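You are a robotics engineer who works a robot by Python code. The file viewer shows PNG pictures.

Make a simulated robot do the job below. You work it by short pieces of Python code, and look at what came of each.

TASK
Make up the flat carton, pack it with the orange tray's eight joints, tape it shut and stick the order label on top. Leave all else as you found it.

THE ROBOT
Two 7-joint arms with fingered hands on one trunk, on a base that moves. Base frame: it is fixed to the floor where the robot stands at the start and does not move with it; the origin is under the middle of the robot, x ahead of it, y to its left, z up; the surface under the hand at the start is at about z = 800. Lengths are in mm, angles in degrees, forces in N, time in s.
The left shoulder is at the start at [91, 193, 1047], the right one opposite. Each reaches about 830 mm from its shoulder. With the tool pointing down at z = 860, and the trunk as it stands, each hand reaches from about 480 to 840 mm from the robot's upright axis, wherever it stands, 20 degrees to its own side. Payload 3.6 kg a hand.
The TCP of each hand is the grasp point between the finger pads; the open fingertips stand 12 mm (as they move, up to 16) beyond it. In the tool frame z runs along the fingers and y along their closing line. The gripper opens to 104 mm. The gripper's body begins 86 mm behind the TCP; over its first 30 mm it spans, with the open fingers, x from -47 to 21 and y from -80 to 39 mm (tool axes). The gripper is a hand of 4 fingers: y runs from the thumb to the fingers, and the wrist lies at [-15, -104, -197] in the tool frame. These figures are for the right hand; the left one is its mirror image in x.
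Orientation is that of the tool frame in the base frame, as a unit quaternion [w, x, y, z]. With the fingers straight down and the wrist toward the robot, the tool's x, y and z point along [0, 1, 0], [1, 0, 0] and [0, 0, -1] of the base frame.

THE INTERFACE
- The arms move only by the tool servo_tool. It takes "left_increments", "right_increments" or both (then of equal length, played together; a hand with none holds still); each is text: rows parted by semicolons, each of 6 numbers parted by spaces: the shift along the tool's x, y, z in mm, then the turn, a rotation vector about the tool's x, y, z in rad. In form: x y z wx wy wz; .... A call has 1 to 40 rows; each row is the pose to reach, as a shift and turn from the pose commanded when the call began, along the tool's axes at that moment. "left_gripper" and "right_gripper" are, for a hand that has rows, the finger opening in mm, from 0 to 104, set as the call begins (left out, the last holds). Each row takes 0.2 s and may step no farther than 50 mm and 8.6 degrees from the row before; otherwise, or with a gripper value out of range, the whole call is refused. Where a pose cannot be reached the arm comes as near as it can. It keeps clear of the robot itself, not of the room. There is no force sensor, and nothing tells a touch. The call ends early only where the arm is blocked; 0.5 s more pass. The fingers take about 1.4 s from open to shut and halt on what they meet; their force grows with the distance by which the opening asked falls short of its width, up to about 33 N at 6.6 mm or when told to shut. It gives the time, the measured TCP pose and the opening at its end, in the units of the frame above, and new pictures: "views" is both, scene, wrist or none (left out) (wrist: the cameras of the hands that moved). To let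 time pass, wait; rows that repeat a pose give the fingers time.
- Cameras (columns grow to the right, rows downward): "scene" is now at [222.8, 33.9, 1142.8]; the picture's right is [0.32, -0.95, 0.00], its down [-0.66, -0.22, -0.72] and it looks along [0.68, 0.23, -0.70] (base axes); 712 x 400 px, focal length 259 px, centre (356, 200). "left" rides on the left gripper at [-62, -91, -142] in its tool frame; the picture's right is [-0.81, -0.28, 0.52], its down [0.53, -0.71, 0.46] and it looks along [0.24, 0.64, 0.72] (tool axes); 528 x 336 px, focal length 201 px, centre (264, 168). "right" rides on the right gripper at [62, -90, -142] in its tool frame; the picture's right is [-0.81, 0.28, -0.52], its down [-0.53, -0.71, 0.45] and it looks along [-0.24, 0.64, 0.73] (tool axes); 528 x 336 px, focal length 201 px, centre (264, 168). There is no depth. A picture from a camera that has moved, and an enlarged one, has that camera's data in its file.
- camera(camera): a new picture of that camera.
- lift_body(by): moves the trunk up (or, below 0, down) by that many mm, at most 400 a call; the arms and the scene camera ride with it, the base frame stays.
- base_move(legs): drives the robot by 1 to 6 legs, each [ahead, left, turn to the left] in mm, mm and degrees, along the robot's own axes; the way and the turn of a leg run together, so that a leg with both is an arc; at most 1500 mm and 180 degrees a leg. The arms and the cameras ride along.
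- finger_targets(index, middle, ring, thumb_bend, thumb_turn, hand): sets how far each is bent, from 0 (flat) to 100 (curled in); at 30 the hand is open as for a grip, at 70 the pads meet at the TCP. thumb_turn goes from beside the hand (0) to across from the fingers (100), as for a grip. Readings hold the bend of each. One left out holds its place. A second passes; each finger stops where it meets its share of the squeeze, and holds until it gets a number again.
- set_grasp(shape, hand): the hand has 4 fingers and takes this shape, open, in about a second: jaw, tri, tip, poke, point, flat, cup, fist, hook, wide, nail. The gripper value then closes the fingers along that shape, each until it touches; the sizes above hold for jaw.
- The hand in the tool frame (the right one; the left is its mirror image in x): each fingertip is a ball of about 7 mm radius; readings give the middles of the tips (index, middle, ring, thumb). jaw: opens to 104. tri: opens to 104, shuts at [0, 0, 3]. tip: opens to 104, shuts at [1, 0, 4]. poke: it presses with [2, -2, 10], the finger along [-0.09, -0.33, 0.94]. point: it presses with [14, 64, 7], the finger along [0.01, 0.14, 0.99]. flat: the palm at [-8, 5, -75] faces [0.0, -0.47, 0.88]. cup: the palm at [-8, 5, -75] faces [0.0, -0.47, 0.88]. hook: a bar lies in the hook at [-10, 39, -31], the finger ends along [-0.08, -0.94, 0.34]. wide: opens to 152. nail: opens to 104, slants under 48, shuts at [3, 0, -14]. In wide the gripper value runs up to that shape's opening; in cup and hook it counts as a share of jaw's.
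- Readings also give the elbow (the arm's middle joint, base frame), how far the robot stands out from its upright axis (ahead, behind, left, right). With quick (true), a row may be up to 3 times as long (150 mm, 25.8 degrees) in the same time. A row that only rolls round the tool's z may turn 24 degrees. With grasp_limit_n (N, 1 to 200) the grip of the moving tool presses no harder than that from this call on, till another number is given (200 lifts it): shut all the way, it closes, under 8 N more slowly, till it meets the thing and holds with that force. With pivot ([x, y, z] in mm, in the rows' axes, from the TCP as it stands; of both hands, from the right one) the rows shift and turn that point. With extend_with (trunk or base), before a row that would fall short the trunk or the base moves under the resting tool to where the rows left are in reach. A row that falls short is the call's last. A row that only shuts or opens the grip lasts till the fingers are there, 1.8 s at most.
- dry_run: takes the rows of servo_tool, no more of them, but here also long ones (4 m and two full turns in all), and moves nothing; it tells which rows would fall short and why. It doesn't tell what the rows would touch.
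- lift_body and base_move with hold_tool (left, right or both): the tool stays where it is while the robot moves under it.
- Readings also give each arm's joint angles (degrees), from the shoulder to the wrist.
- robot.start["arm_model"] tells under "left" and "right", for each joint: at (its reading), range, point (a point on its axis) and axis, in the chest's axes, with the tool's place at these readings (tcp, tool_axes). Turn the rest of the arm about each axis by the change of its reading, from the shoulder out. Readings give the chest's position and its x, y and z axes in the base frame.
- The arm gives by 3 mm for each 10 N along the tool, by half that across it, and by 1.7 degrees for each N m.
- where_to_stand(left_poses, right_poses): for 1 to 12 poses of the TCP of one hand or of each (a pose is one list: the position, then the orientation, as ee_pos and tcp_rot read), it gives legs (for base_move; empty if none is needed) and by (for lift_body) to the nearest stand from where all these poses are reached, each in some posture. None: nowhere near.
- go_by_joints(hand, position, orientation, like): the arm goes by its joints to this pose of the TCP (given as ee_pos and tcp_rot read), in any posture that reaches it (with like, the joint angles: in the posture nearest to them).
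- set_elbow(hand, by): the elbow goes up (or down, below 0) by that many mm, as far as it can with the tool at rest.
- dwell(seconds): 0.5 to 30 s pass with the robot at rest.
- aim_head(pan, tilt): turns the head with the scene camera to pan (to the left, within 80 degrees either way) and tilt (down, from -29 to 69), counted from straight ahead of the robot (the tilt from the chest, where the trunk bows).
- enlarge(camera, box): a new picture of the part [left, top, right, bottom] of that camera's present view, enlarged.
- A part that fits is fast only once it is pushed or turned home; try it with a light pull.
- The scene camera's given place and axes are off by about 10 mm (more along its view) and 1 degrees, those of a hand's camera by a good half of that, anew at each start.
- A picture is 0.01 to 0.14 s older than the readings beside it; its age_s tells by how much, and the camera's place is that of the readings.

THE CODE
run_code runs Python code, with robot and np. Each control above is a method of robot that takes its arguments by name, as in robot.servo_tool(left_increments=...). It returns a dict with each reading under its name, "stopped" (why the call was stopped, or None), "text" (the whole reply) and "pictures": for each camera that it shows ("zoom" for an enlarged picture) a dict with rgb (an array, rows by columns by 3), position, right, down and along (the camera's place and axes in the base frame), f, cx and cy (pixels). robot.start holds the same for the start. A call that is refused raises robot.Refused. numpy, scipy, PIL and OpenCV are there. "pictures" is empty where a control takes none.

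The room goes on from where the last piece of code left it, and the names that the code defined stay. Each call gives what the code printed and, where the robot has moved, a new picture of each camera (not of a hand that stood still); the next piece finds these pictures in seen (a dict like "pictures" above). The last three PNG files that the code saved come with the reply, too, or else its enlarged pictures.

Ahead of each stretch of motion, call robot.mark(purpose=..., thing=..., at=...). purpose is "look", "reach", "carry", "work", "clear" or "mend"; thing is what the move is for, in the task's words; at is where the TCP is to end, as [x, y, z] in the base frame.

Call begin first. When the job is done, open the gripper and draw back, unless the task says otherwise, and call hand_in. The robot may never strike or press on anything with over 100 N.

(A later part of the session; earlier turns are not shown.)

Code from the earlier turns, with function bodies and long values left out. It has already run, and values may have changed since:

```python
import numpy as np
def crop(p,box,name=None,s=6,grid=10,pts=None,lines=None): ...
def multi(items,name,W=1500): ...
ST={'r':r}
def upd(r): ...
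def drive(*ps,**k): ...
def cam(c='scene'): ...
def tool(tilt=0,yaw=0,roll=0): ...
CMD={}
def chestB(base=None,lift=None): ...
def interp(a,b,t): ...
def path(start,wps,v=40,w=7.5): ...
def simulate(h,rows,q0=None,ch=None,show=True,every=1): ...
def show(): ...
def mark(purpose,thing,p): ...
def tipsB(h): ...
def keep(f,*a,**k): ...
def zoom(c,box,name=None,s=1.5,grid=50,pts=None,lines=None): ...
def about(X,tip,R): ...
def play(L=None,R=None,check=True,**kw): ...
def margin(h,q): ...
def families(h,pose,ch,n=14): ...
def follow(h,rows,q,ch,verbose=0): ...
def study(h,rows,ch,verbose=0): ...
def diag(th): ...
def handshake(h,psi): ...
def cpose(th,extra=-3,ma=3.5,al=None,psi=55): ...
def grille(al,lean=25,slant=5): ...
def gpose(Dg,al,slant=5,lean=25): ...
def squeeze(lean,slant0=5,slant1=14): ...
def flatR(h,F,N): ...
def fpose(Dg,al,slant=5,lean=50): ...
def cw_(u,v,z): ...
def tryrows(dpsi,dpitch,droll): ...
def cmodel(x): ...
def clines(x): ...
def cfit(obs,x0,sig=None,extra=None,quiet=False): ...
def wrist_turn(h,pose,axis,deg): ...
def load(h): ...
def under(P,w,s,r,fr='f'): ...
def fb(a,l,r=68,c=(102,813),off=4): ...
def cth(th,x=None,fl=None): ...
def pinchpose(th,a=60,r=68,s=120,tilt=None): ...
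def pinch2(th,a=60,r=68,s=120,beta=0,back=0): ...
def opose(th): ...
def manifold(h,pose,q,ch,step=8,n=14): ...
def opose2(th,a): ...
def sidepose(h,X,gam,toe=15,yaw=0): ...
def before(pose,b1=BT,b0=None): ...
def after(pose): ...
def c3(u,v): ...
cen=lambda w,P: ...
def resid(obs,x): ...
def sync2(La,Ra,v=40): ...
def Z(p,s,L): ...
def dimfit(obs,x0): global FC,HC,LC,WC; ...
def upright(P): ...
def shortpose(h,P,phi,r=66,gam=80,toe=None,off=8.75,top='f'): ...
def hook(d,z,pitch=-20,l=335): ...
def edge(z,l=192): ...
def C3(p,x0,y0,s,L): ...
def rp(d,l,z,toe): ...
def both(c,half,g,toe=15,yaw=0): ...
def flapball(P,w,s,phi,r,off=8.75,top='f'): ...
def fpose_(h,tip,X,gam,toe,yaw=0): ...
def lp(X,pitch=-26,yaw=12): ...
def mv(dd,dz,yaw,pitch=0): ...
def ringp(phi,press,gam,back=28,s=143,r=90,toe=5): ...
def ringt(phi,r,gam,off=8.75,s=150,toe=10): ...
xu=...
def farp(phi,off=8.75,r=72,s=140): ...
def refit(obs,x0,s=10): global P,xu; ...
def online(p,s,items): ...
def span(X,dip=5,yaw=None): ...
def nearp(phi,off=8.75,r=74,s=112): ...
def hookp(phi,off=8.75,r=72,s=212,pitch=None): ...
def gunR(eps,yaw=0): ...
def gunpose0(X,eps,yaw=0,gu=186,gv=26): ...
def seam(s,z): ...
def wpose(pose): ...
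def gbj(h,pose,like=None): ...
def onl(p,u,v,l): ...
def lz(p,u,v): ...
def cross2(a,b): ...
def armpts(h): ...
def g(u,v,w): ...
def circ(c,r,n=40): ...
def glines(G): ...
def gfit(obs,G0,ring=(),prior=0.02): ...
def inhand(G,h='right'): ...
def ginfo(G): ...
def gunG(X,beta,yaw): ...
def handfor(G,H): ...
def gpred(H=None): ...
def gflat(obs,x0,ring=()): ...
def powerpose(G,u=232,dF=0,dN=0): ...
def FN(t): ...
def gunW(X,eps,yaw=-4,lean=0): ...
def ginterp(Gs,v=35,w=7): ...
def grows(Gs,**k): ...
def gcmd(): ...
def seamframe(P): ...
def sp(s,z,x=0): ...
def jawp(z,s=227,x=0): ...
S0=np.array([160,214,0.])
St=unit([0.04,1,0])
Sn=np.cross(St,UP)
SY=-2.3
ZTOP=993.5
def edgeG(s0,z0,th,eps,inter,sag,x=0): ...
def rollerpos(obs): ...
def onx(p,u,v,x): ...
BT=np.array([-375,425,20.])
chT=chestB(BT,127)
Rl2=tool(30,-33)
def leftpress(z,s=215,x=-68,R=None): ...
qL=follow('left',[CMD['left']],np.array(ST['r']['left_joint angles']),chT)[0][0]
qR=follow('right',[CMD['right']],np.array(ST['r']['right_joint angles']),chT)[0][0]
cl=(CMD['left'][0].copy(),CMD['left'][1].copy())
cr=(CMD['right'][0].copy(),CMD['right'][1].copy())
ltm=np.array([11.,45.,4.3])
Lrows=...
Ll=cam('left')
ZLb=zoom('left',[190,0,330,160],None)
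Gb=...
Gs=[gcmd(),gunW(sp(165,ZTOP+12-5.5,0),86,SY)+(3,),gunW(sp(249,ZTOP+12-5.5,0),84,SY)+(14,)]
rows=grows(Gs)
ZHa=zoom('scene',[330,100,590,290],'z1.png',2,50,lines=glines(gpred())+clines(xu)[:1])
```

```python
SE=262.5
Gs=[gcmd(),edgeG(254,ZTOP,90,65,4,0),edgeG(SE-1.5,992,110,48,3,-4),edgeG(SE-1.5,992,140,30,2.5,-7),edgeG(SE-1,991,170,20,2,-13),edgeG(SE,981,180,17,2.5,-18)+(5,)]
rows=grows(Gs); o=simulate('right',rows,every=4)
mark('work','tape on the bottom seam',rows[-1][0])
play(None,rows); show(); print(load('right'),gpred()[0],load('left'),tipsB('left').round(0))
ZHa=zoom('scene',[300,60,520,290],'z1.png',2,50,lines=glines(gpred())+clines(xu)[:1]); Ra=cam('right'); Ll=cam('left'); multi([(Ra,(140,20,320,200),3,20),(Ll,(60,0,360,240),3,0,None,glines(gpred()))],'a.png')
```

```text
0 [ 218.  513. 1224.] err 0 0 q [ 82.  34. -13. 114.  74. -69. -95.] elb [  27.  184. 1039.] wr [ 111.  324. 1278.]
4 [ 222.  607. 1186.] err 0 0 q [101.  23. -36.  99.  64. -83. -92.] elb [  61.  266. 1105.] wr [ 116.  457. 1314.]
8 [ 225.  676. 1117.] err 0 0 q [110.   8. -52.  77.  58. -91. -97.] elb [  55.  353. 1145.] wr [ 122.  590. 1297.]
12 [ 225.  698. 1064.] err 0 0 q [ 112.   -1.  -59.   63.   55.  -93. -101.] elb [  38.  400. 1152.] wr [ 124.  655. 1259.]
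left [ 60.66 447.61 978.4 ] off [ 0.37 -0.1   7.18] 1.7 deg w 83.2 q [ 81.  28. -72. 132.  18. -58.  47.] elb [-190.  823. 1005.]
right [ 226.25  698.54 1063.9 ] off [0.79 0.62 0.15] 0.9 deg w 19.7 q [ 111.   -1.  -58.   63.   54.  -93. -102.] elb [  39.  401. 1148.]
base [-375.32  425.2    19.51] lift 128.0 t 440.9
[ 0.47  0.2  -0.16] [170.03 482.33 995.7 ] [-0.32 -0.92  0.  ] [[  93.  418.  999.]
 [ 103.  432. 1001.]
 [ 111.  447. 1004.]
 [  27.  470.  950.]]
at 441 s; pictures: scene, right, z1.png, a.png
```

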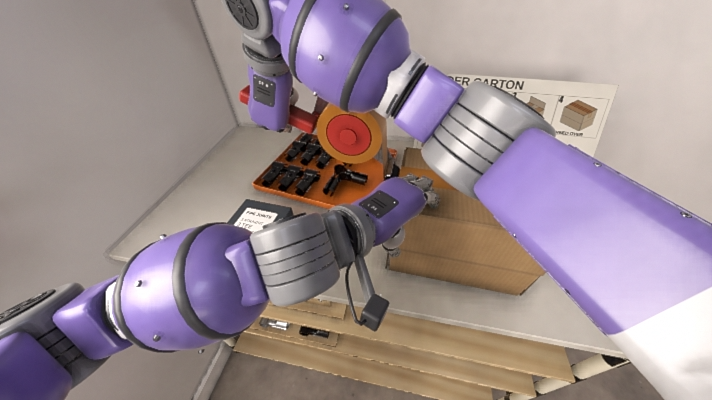

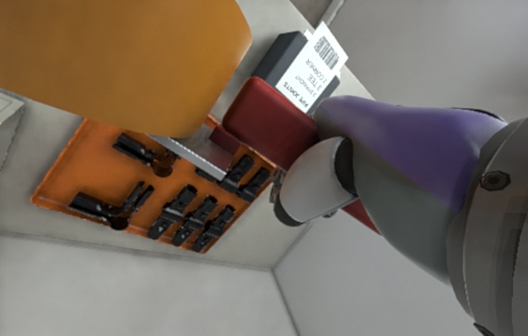

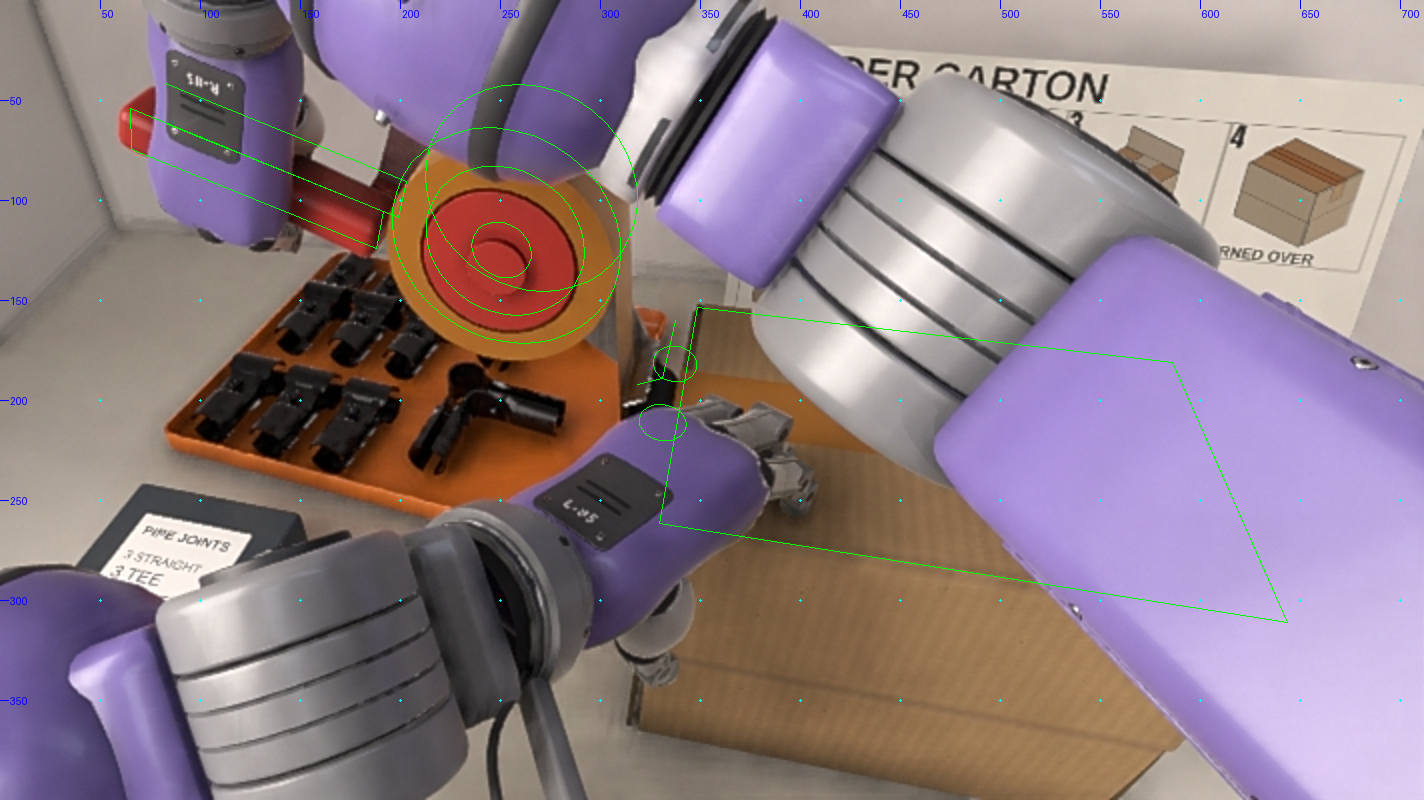

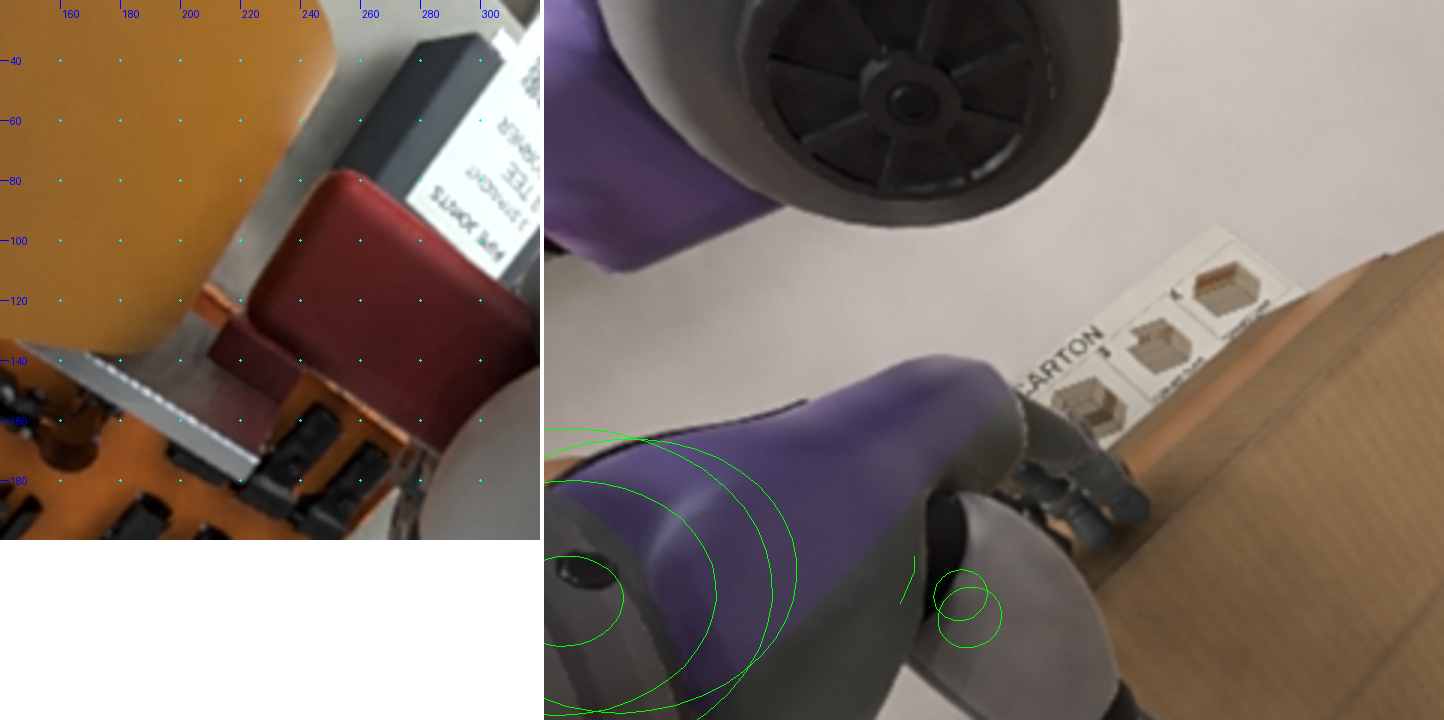

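```python
Gs=[gcmd(),edgeG(SE,978,180,17,4.5,-19)+(3,),edgeG(SE,946,180,17,4.5,-19)+(7,)]
rows=grows(Gs); o=simulate('right',rows,every=4)
mark('work','tape on the bottom seam',rows[-1][0])
play(None,rows); show(); print(load('right'),gpred()[0],load('left'),tipsB('left').round(0))
ZHa=zoom('scene',[310,100,430,220],'z1.png',2,50,lines=glines(gpred())+clines(xu)[:1]); Ra=cam('right'); crop(Ra,(140,20,320,200),'r.png',3,20)
```

```text
0 [ 225.  697. 1063.] err 0 0 q [ 111.   -1.  -59.   63.   54.  -94. -102.] elb [  38.  400. 1149.] wr [ 124.  654. 1258.]
4 [ 225.  696. 1043.] err 0 0 q [ 109.   -0.  -59.   65.   53.  -92. -101.] elb [  39.  395. 1136.] wr [ 124.  653. 1237.]
6 [ 225.  696. 1030.] err 0 0 q [ 108.    0.  -60.   65.   53.  -91. -101.] elb [  39.  393. 1128.] wr [ 124.  653. 1225.]
left [ 60.58 447.26 978.4 ] off [ 0.29 -0.45  7.18] 1.7 deg w 83.1 q [ 81.  28. -72. 132.  18. -58.  47.] elb [-190.  823. 1005.]
right [ 225.4   697.06 1029.6 ] off [ 0.04  1.43 -0.1 ] 0.9 deg w 19.6 q [ 107.    0.  -60.   66.   53.  -91. -100.] elb [  36.  393. 1127.]
base [-375.32  425.2    19.51] lift 128.0 t 442.8
[ 0.49  0.08 -0.19] [169.26 480.95 961.02] [-0.32 -0.92  0.  ] [[  93.  418.  999.]
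 [ 103.  433. 1001.]
 [ 111.  447. 1004.]
 [  27.  470.  950.]]
at 443 s; pictures: scene, right, z1.png, r.png
```

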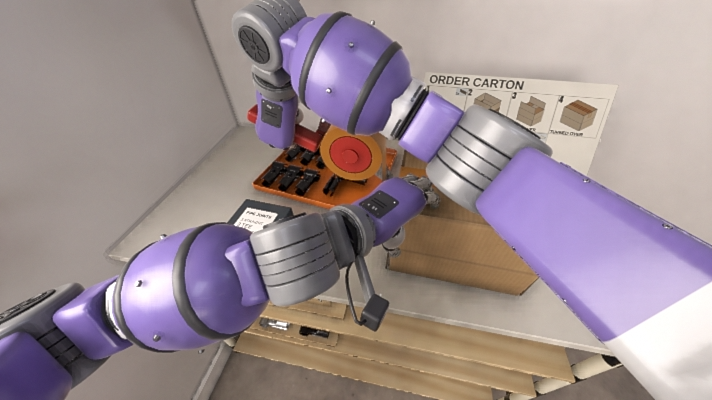

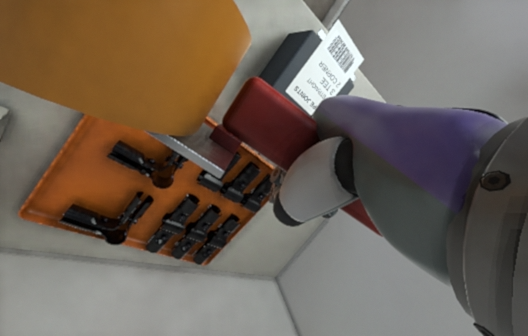

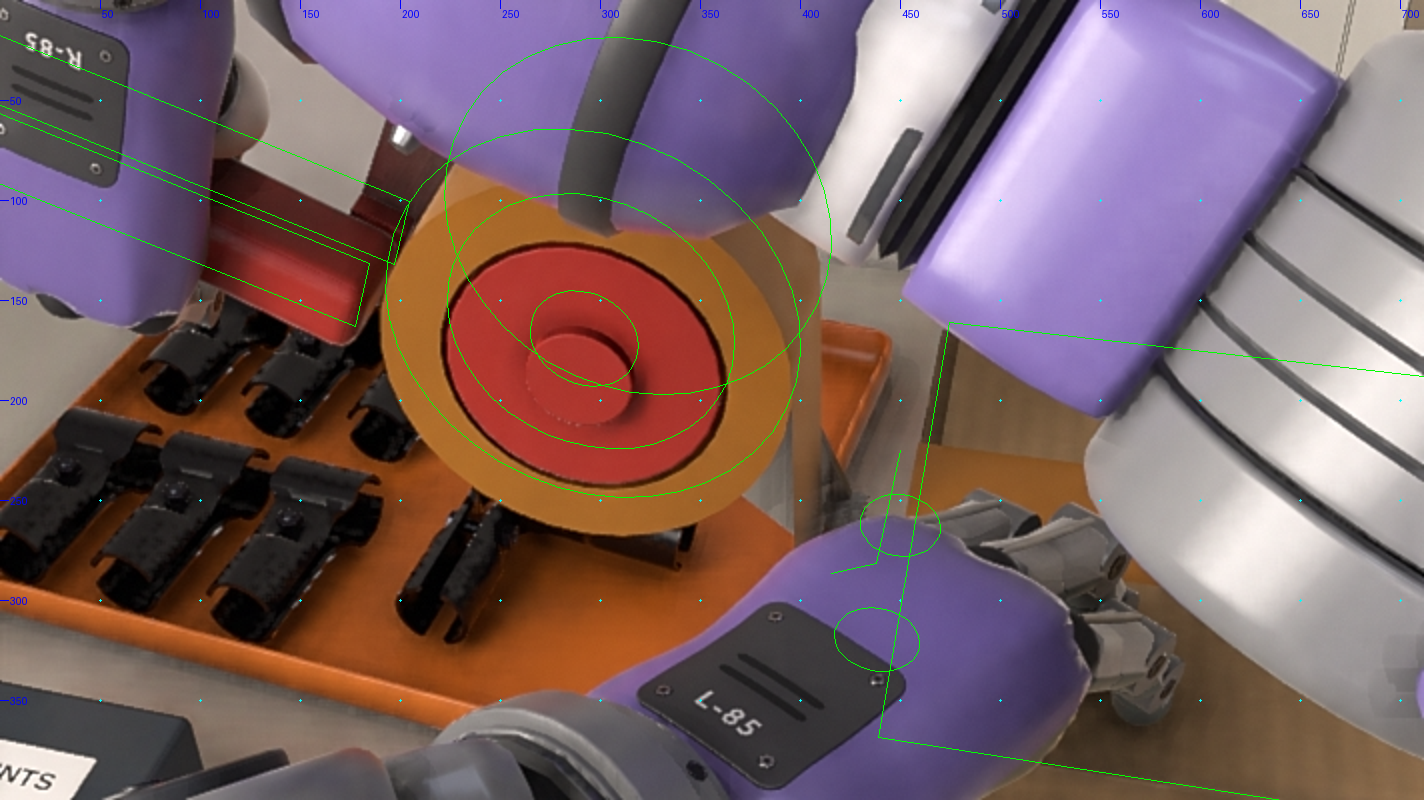

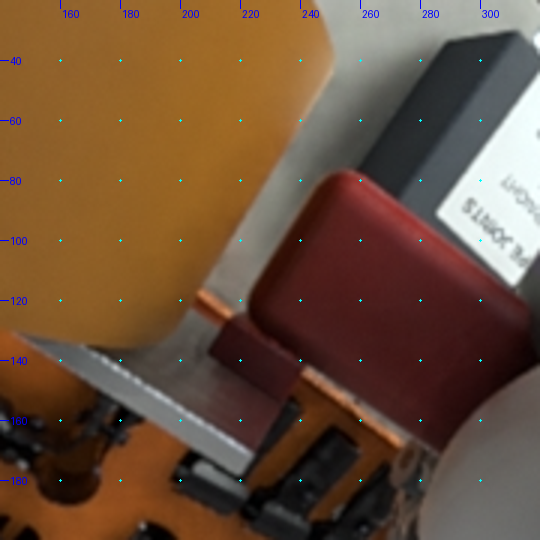

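```python
ZT1=zoom('scene',[378,150,418,185],'z1.png',2,50); ZT2=zoom('left',[200,140,280,230],'z2.png',2,50)
```

```text
at 443 s; pictures: z1.png, z2.png
```

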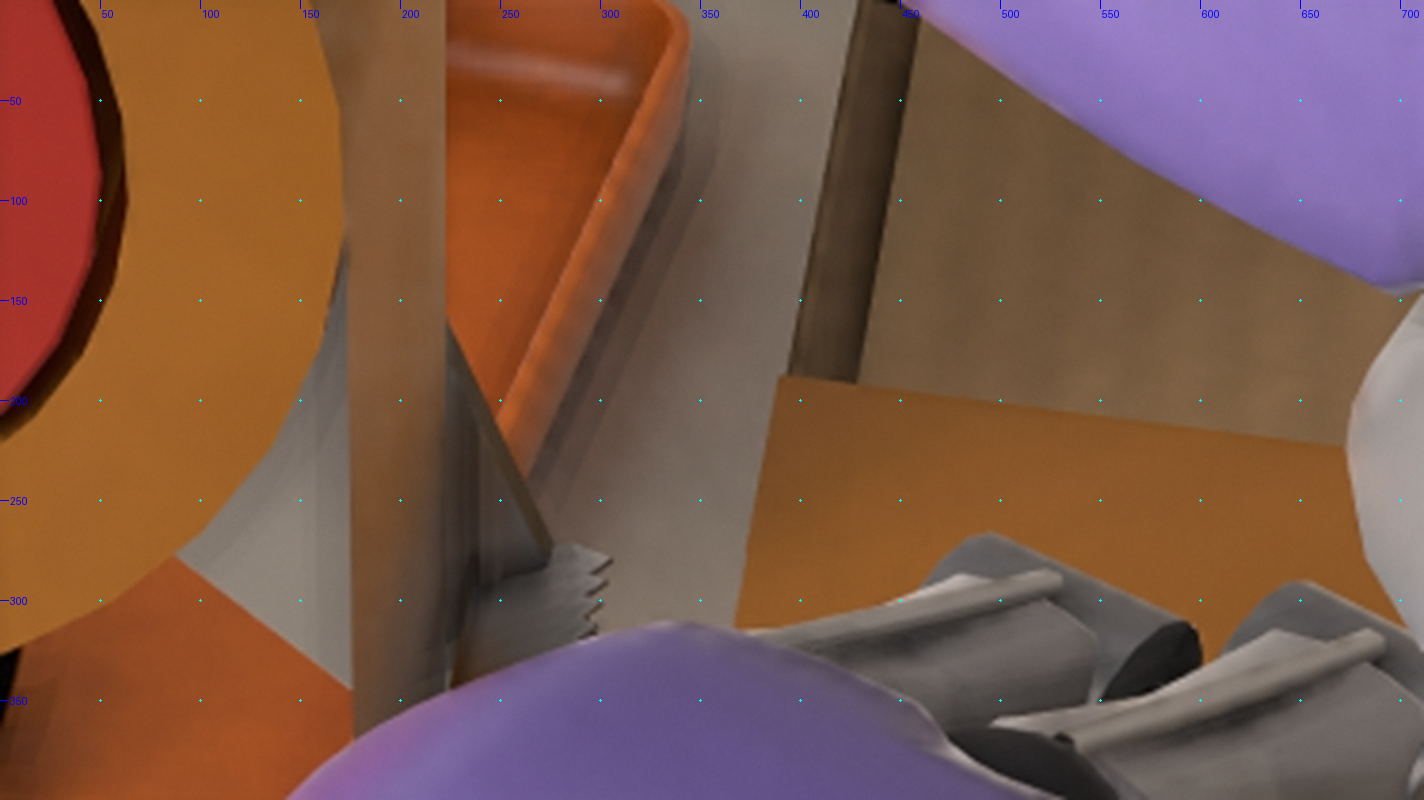

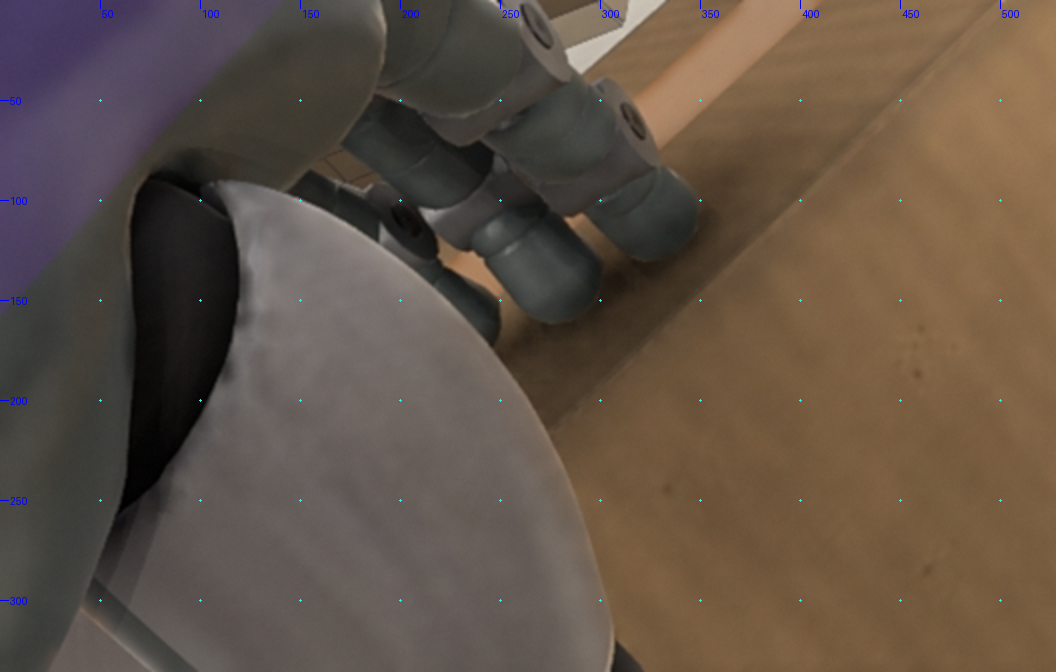

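```python
Gs=[gcmd(),edgeG(SE,950,180,16,8,-21)+(3,),edgeG(SE,946,180,30,3,-22),edgeG(SE,945,180,48,1.5,-22)]
rows=grows(Gs,w=6); o=simulate('right',rows,every=4)
mark('work','cut the tape',rows[-1][0])
play(None,rows); show(); print(load('right'),gpred()[0],load('left'),tipsB('left').round(0))
ZHa=zoom('scene',[330,90,450,210],'z1.png',2,50,lines=glines(gpred())+clines(xu)[:1]); Ra=cam('right'); Ll=cam('left'); multi([(Ra,(140,20,320,200),3,20),(Ll,(60,0,360,240),3,0,None,glines(gpred()))],'a.png')
```

```text
0 [ 225.  695. 1030.] err 0 0 q [ 108.    0.  -60.   65.   53.  -92. -101.] elb [  39.  394. 1129.] wr [ 124.  653. 1226.]
4 [ 225.  680. 1063.] err 0 0 q [106.   7. -55.  76.  54. -90. -98.] elb [  50.  359. 1122.] wr [ 122.  609. 1249.]
8 [ 222.  623. 1129.] err 0 0 q [ 97.  22. -41.  99.  60. -82. -93.] elb [  57.  272. 1087.] wr [ 118.  486. 1272.]
left [ 60.52 447.13 978.7 ] off [ 0.23 -0.58  7.48] 1.7 deg w 83.6 q [ 81.  28. -72. 132.  18. -58.  47.] elb [-190.  823. 1002.]
right [ 223.56  620.41 1131.7 ] off [ 1.12 -2.39  2.8 ] 0.7 deg w 19.6 q [ 97.  22. -40.  99.  59. -82. -93.] elb [  58.  271. 1085.]
base [-375.32  425.2    19.52] lift 128.0 t 445.0
[ 0.32  0.   -0.27] [170.14 470.12 961.06] [-0.32 -0.92  0.  ] [[  93.  418. 1000.]
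 [ 103.  433. 1001.]
 [ 111.  446. 1004.]
 [  27.  469.  950.]]
at 445 s; pictures: scene, right, z1.png, a.png
```

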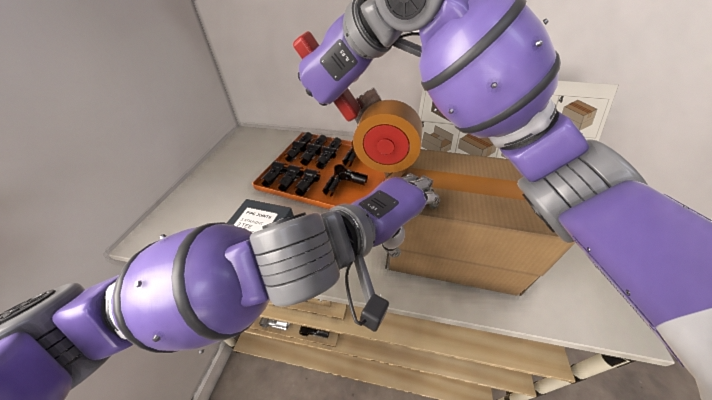

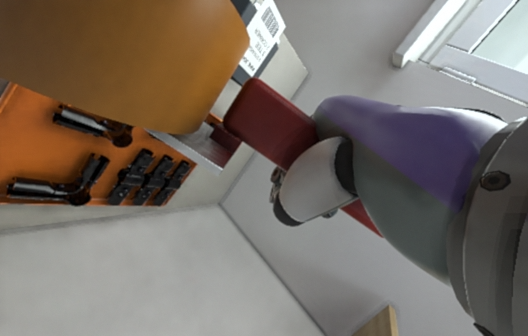

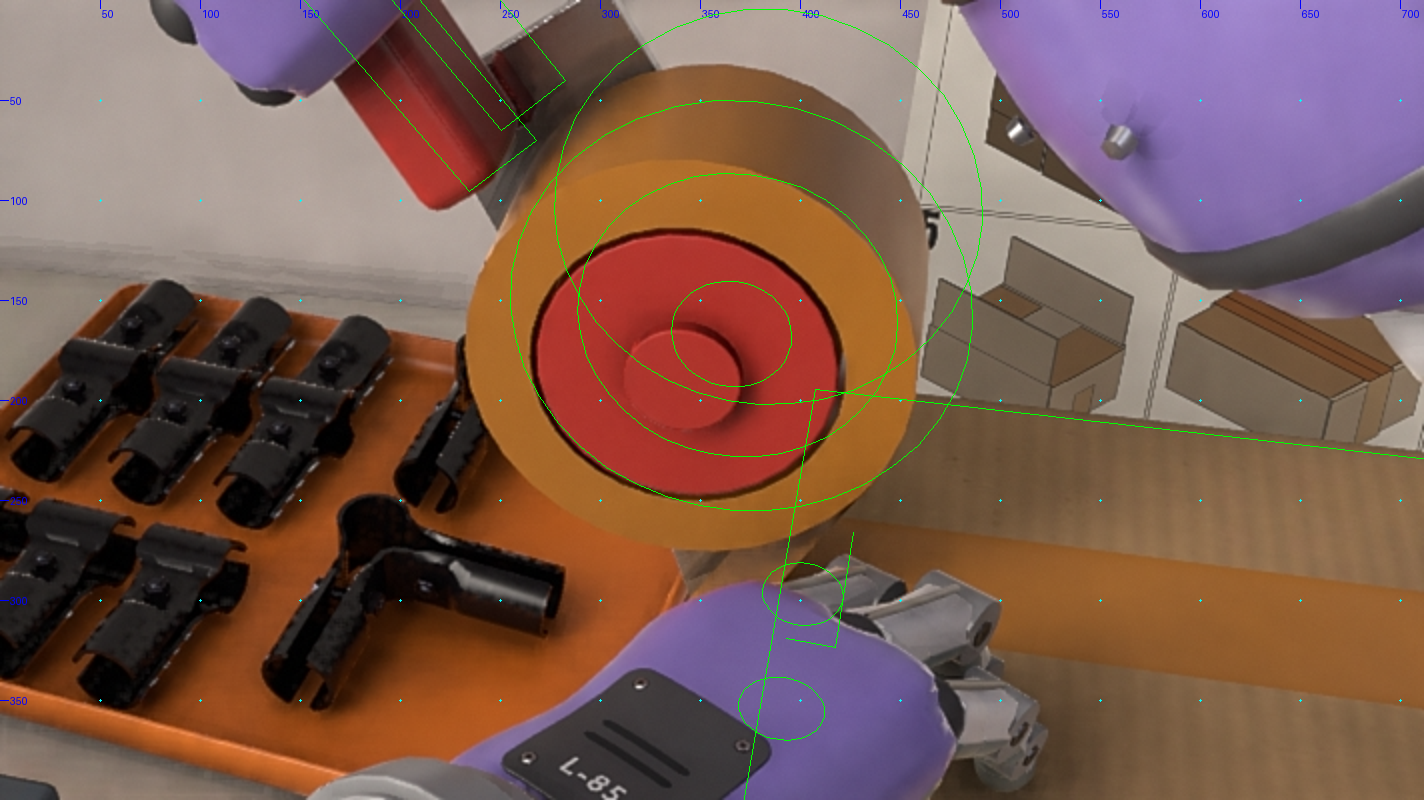

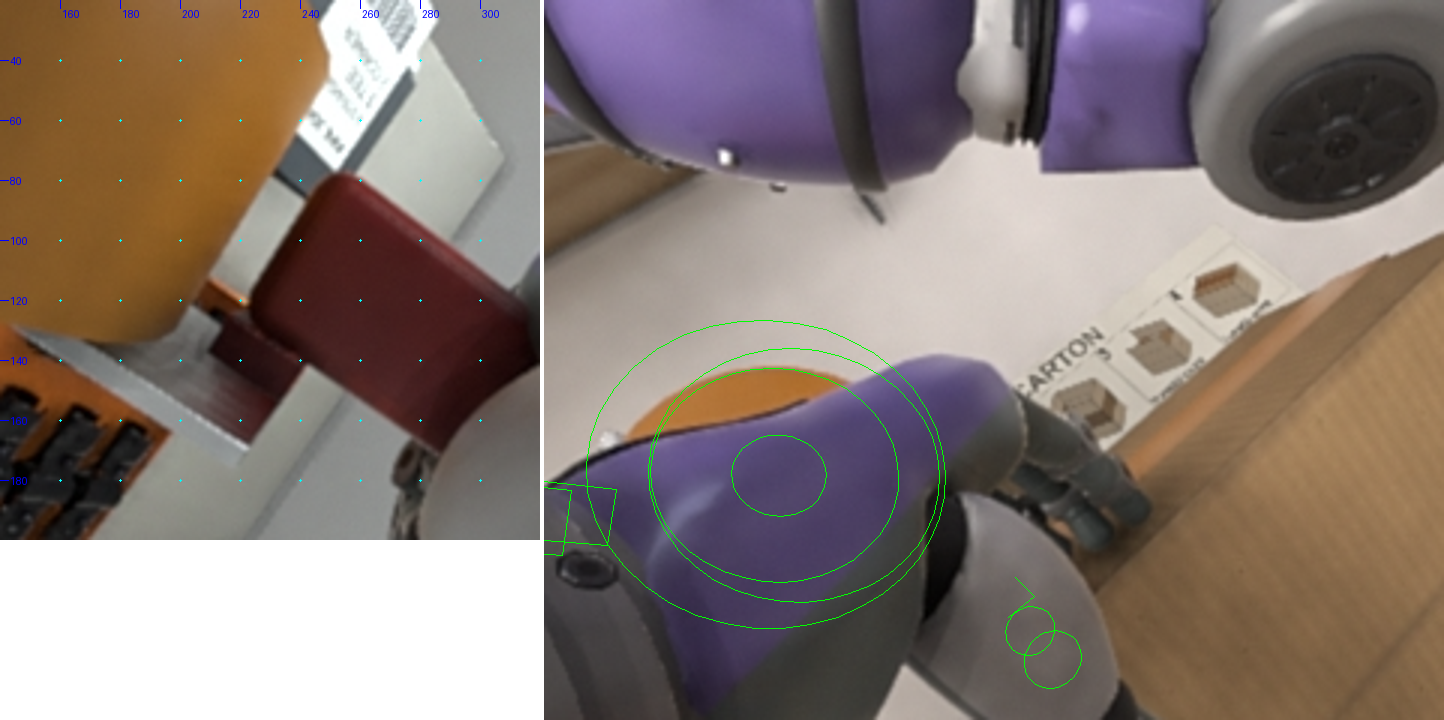

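```python
Gs=[gcmd(),edgeG(SE+8,951,180,66,1,-25)]
rows=grows(Gs,w=6); mark('work','cut the tape',rows[-1][0])
play(None,rows); print(load('right')); Ra=cam('right')
rows=grows([gcmd(),gunW(sp(SE+30,985),62,SY)+(12,),gunW(sp(SE+48,1050),60,SY)+(22,)])
mark('clear','tape gun off the carton',rows[-1][0])
play(None,rows); show(); print(load('right'),gpred()[0],load('left'),tipsB('left').round(0))
ZHa=zoom('scene',[330,90,450,210],'z1.png',2,50,lines=glines(gpred())+clines(xu)[:1]); Rb=cam('right'); Ll=cam('left'); multi([(Ra,(140,20,320,200),2,20),(Rb,(140,20,320,200),2,20),(Ll,(60,0,360,240),2.5,0,None,glines(gpred()))],'a.png')
```

```text
[ 0.68 -0.13  0.07]
left [ 60.26 447.25 978.5 ] off [-0.03 -0.46  7.28] 1.7 deg w 82.9 q [ 81.  28. -72. 132.  18. -58.  47.] elb [-188.  822. 1004.]
right [ 221.53  638.17 1246.6 ] off [-1.53  0.08 -0.97] 0.6 deg w 19.7 q [107.  18. -35.  92.  64. -80. -90.] elb [  66.  296. 1138.]
base [-375.32  425.2    19.51] lift 128.0 t 448.1
[ 0.07  0.29 -0.13] [ 168.76  524.93 1049.23] [-0.32 -0.92  0.  ] [[  93.  418.  999.]
 [ 103.  433. 1001.]
 [ 110.  446. 1004.]
 [  27.  470.  950.]]
at 448 s; pictures: scene, right, z1.png, a.png
```

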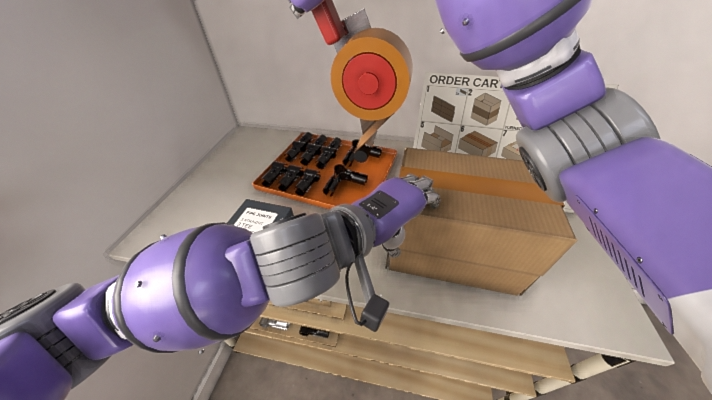

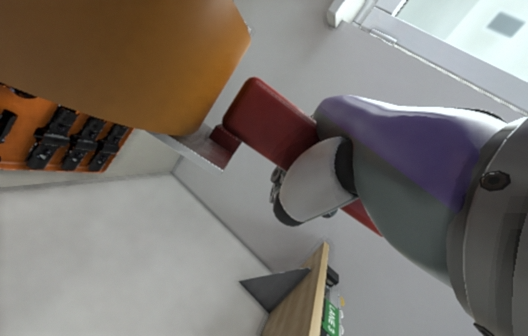

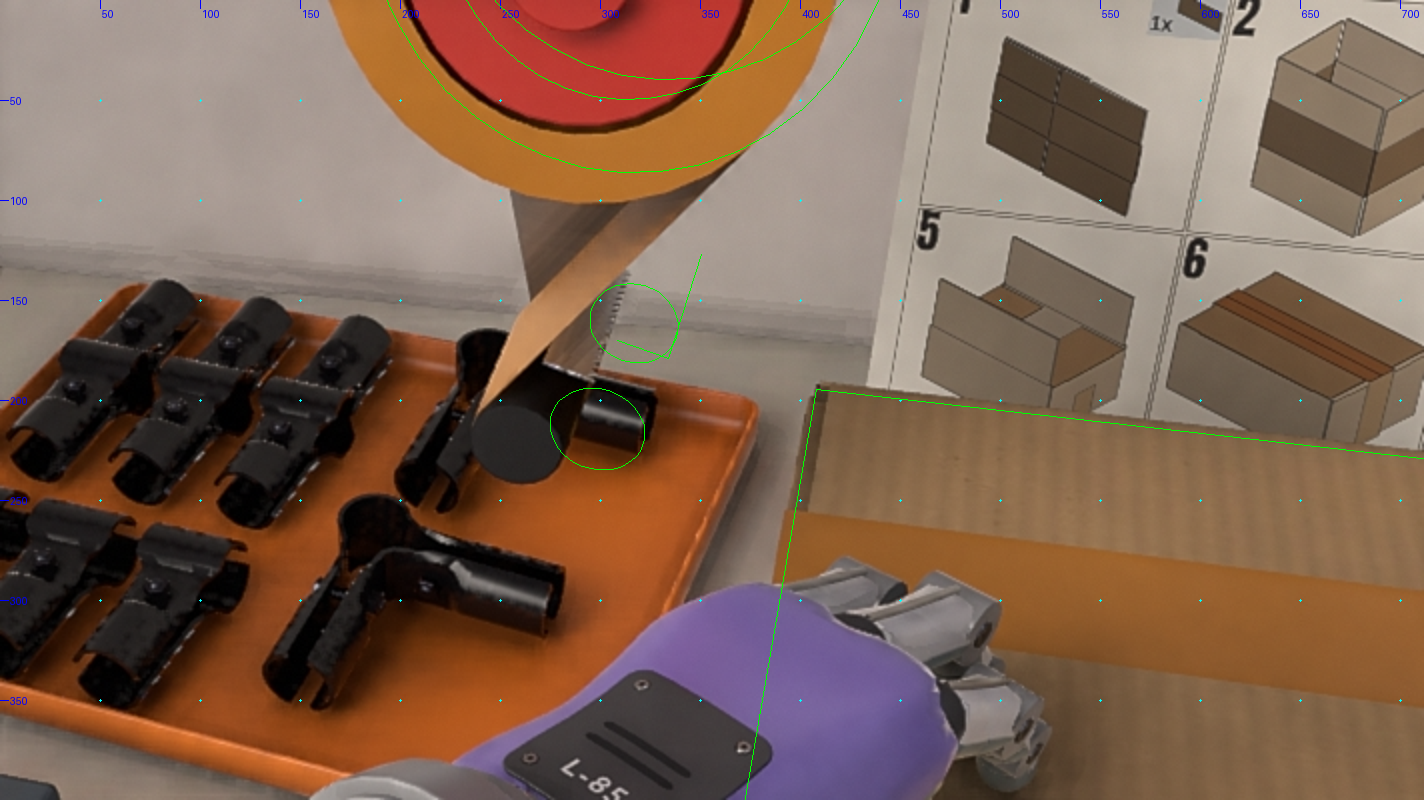

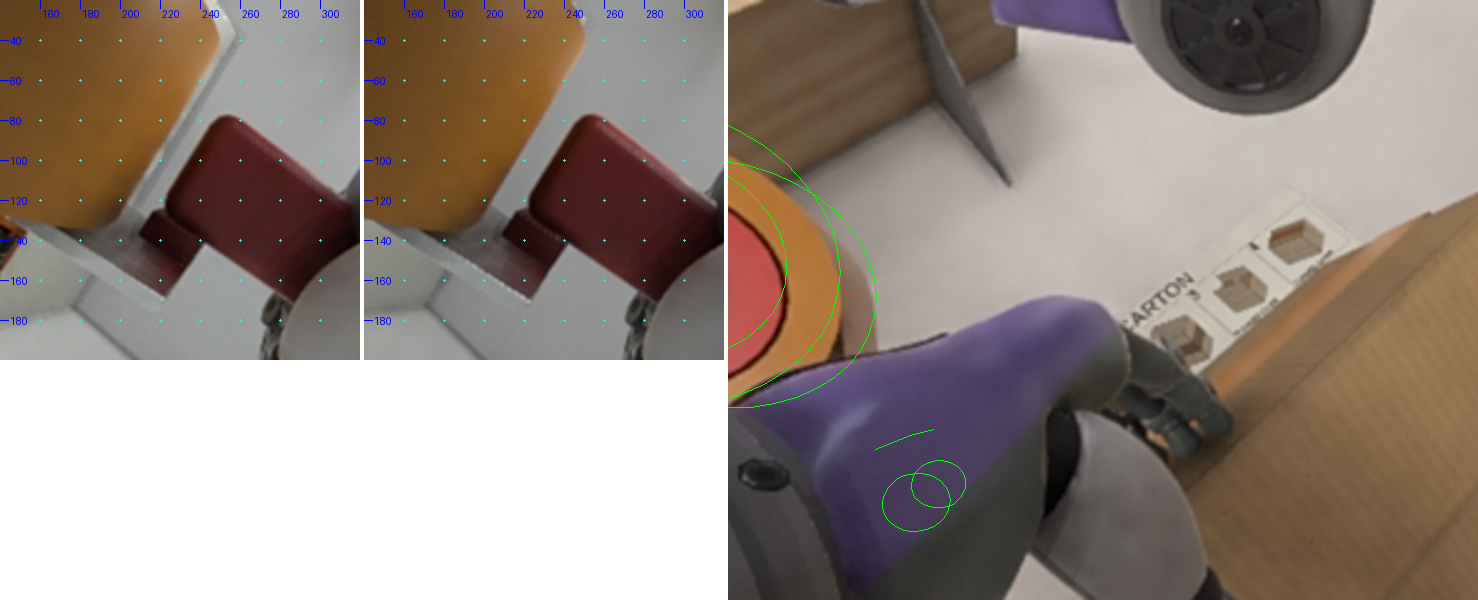

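```python
ZT1=zoom('scene',[345,128,390,170],'z1.png',2,50)
```

```text
at 448 s; pictures: z1.png
```

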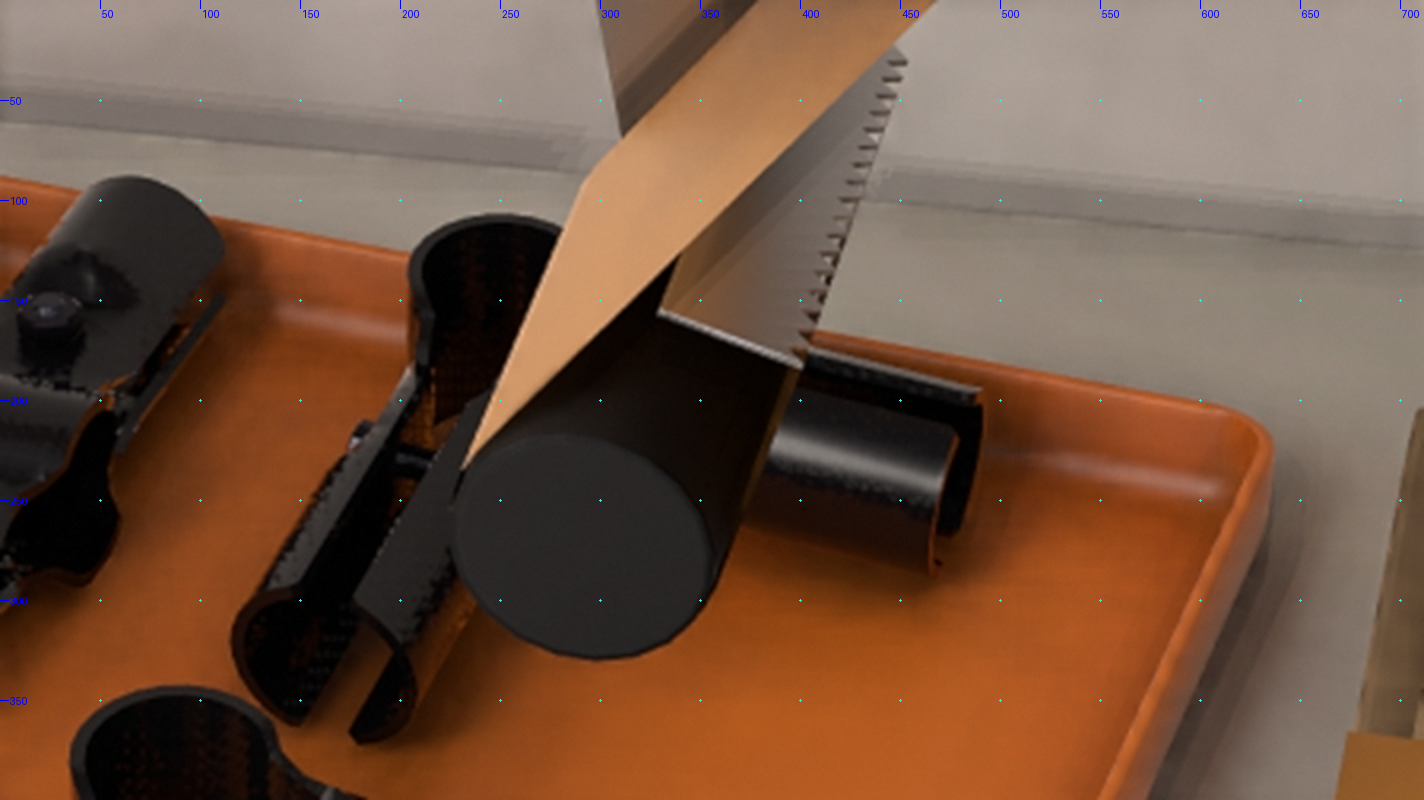

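```python
TF={'right':np.array([-11,104,-20.]),'left':np.array([11,104,-20.])}
def flatp(h,X,gam,toe=20,yaw=0): return fpose_(h,TF[h],X,gam,toe,yaw)
p,R=CMD['left']; Lpre=flatp('left',[105,560,950],5,20)
rows=path(CMD['left'],[(p+[-3,3,26],R,13),interp((p+[-15,60,32],R),Lpre,0.25),Lpre]); o=simulate('left',rows,every=4)
for r in rows[::2]: print((r[0]+r[1]@ltm).round(0),(r[0]+r[1]@[0,-49,3]).round(0),end=' | ')
mark('clear','carton',Lpre[0])
play(rows,None); upd(robot.set_grasp(shape='flat',hand='left')); show(); print(ST['r']['left_fingertips'])
Ll=cam('left'); crop(Ll,(0,0,528,336),'l.png',2.5,50,lines=clines(xu)[:6])
```

```text
0 [ 59. 449. 980.] err 0 0 q [ 82.  27. -71. 132.  20. -60.  47.] elb [-186.  823. 1009.] wr [ -91.  564. 1098.]
4 [ 46. 481. 996.] err 0 0 q [ 80.  36. -65. 135.  30. -53.  51.] elb [-222.  857. 1016.] wr [ -96.  613. 1108.]
8 [ 30. 515. 990.] err 0 0 q [ 71.  48. -59. 133.  44. -35.  59.] elb [-288.  888. 1013.] wr [-100.  677. 1074.]
12 [ 18. 520. 980.] err 0 0 q [ 61.  51. -57. 129.  55. -19.  67.] elb [-326.  888.  998.] wr [-107.  701. 1022.]
16 [  6. 526. 970.] err 0 0 q [ 58.  54. -64. 125.  71.  -1.  71.] elb [-346.  891.  998.] wr [-126.  706.  966.]
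[100. 436. 999.] [ 25. 471. 953.] | [  98.  438. 1016.] [ 23. 473. 970.] | [  89.  472. 1013.] [  9. 498. 969.] | [  80.  507. 1008.] [ -5. 523. 969.] | [ 75. 513. 999.] [-14. 519. 968.] | [ 70. 519. 988.] [-22. 517. 968.] | [ 64. 523. 977.] [-30. 515. 969.] | [ 58. 526. 966.] [-36. 514. 971.] | [ 50. 528. 955.] [-42. 516. 974.] | left [  6.9  526.68 970.5 ] off [0.7  1.14 0.81] 0.1 deg w 96.2 q [ 58.  54. -64. 125.  73.  -1.  70.] elb [-348.  891.  998.]
right [ 222.88  638.23 1247.5 ] off [-0.17  0.14 -0.07] 0.4 deg w 19.7 q [108.  17. -35.  92.  63. -80. -90.] elb [  67.  295. 1138.]
base [-375.32  425.2    19.51] lift 128.0 t 453.0
[[-9.9, 94.5, -21.6], [10.9, 100.3, -13.9], [31.9, 96.4, -21.7], [-46.8, 53.1, -44.8]]
at 453 s; pictures: scene, left, l.png
```

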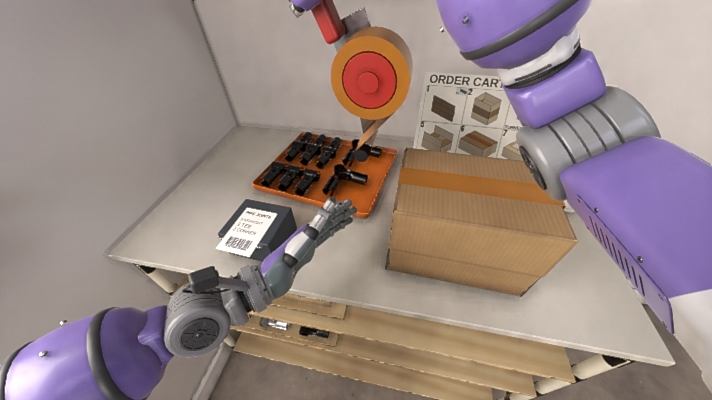

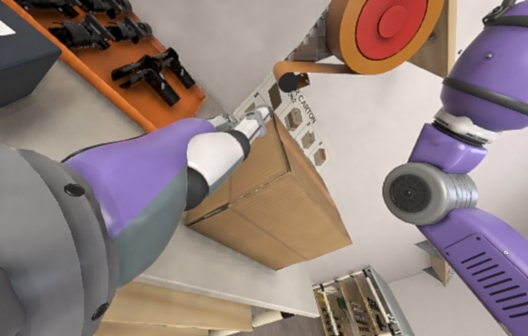

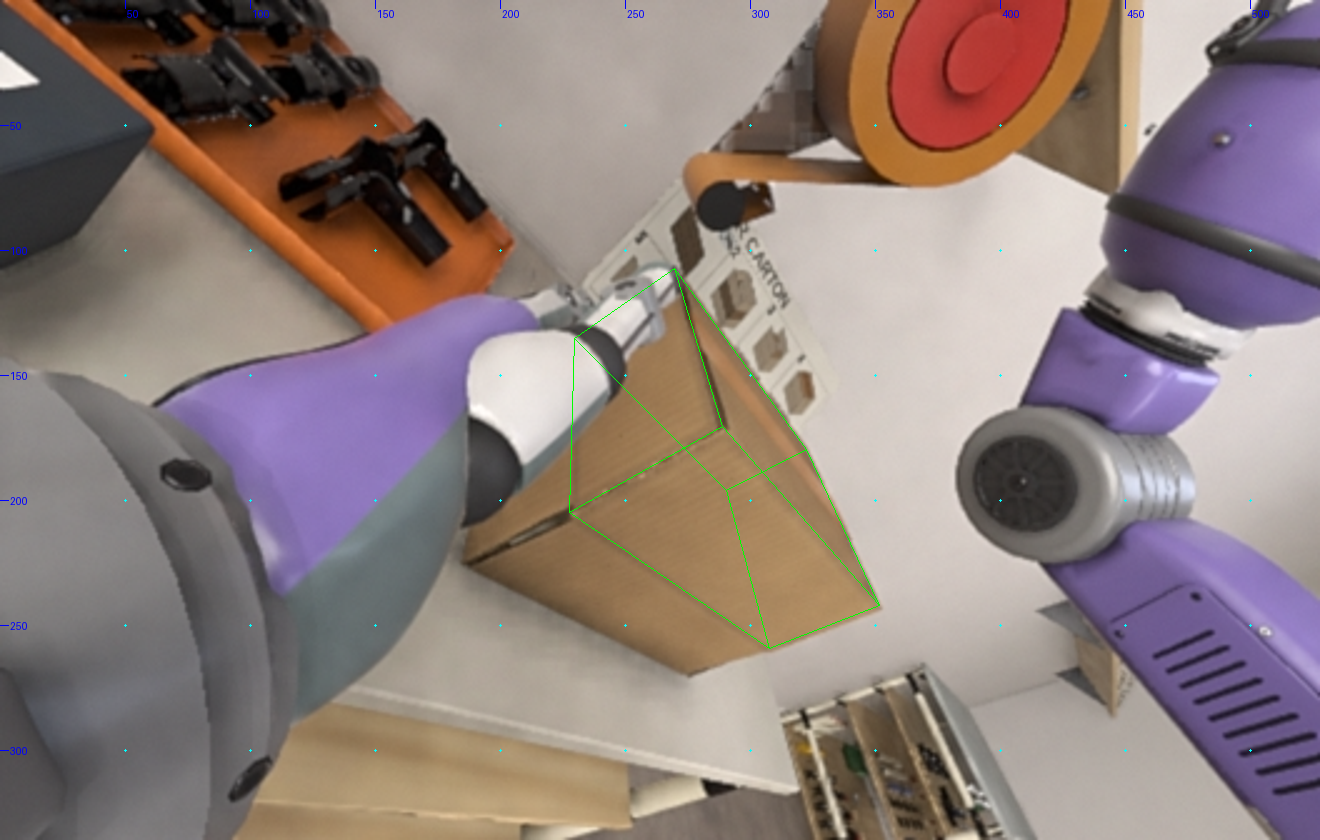

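```python
ZT2=zoom('left',[220,100,320,200],'z2.png',2.5,50)
ZT1=zoom('scene',[380,135,600,300],'z1.png',2,50)
```

```text
at 453 s; pictures: z2.png, z1.png
```

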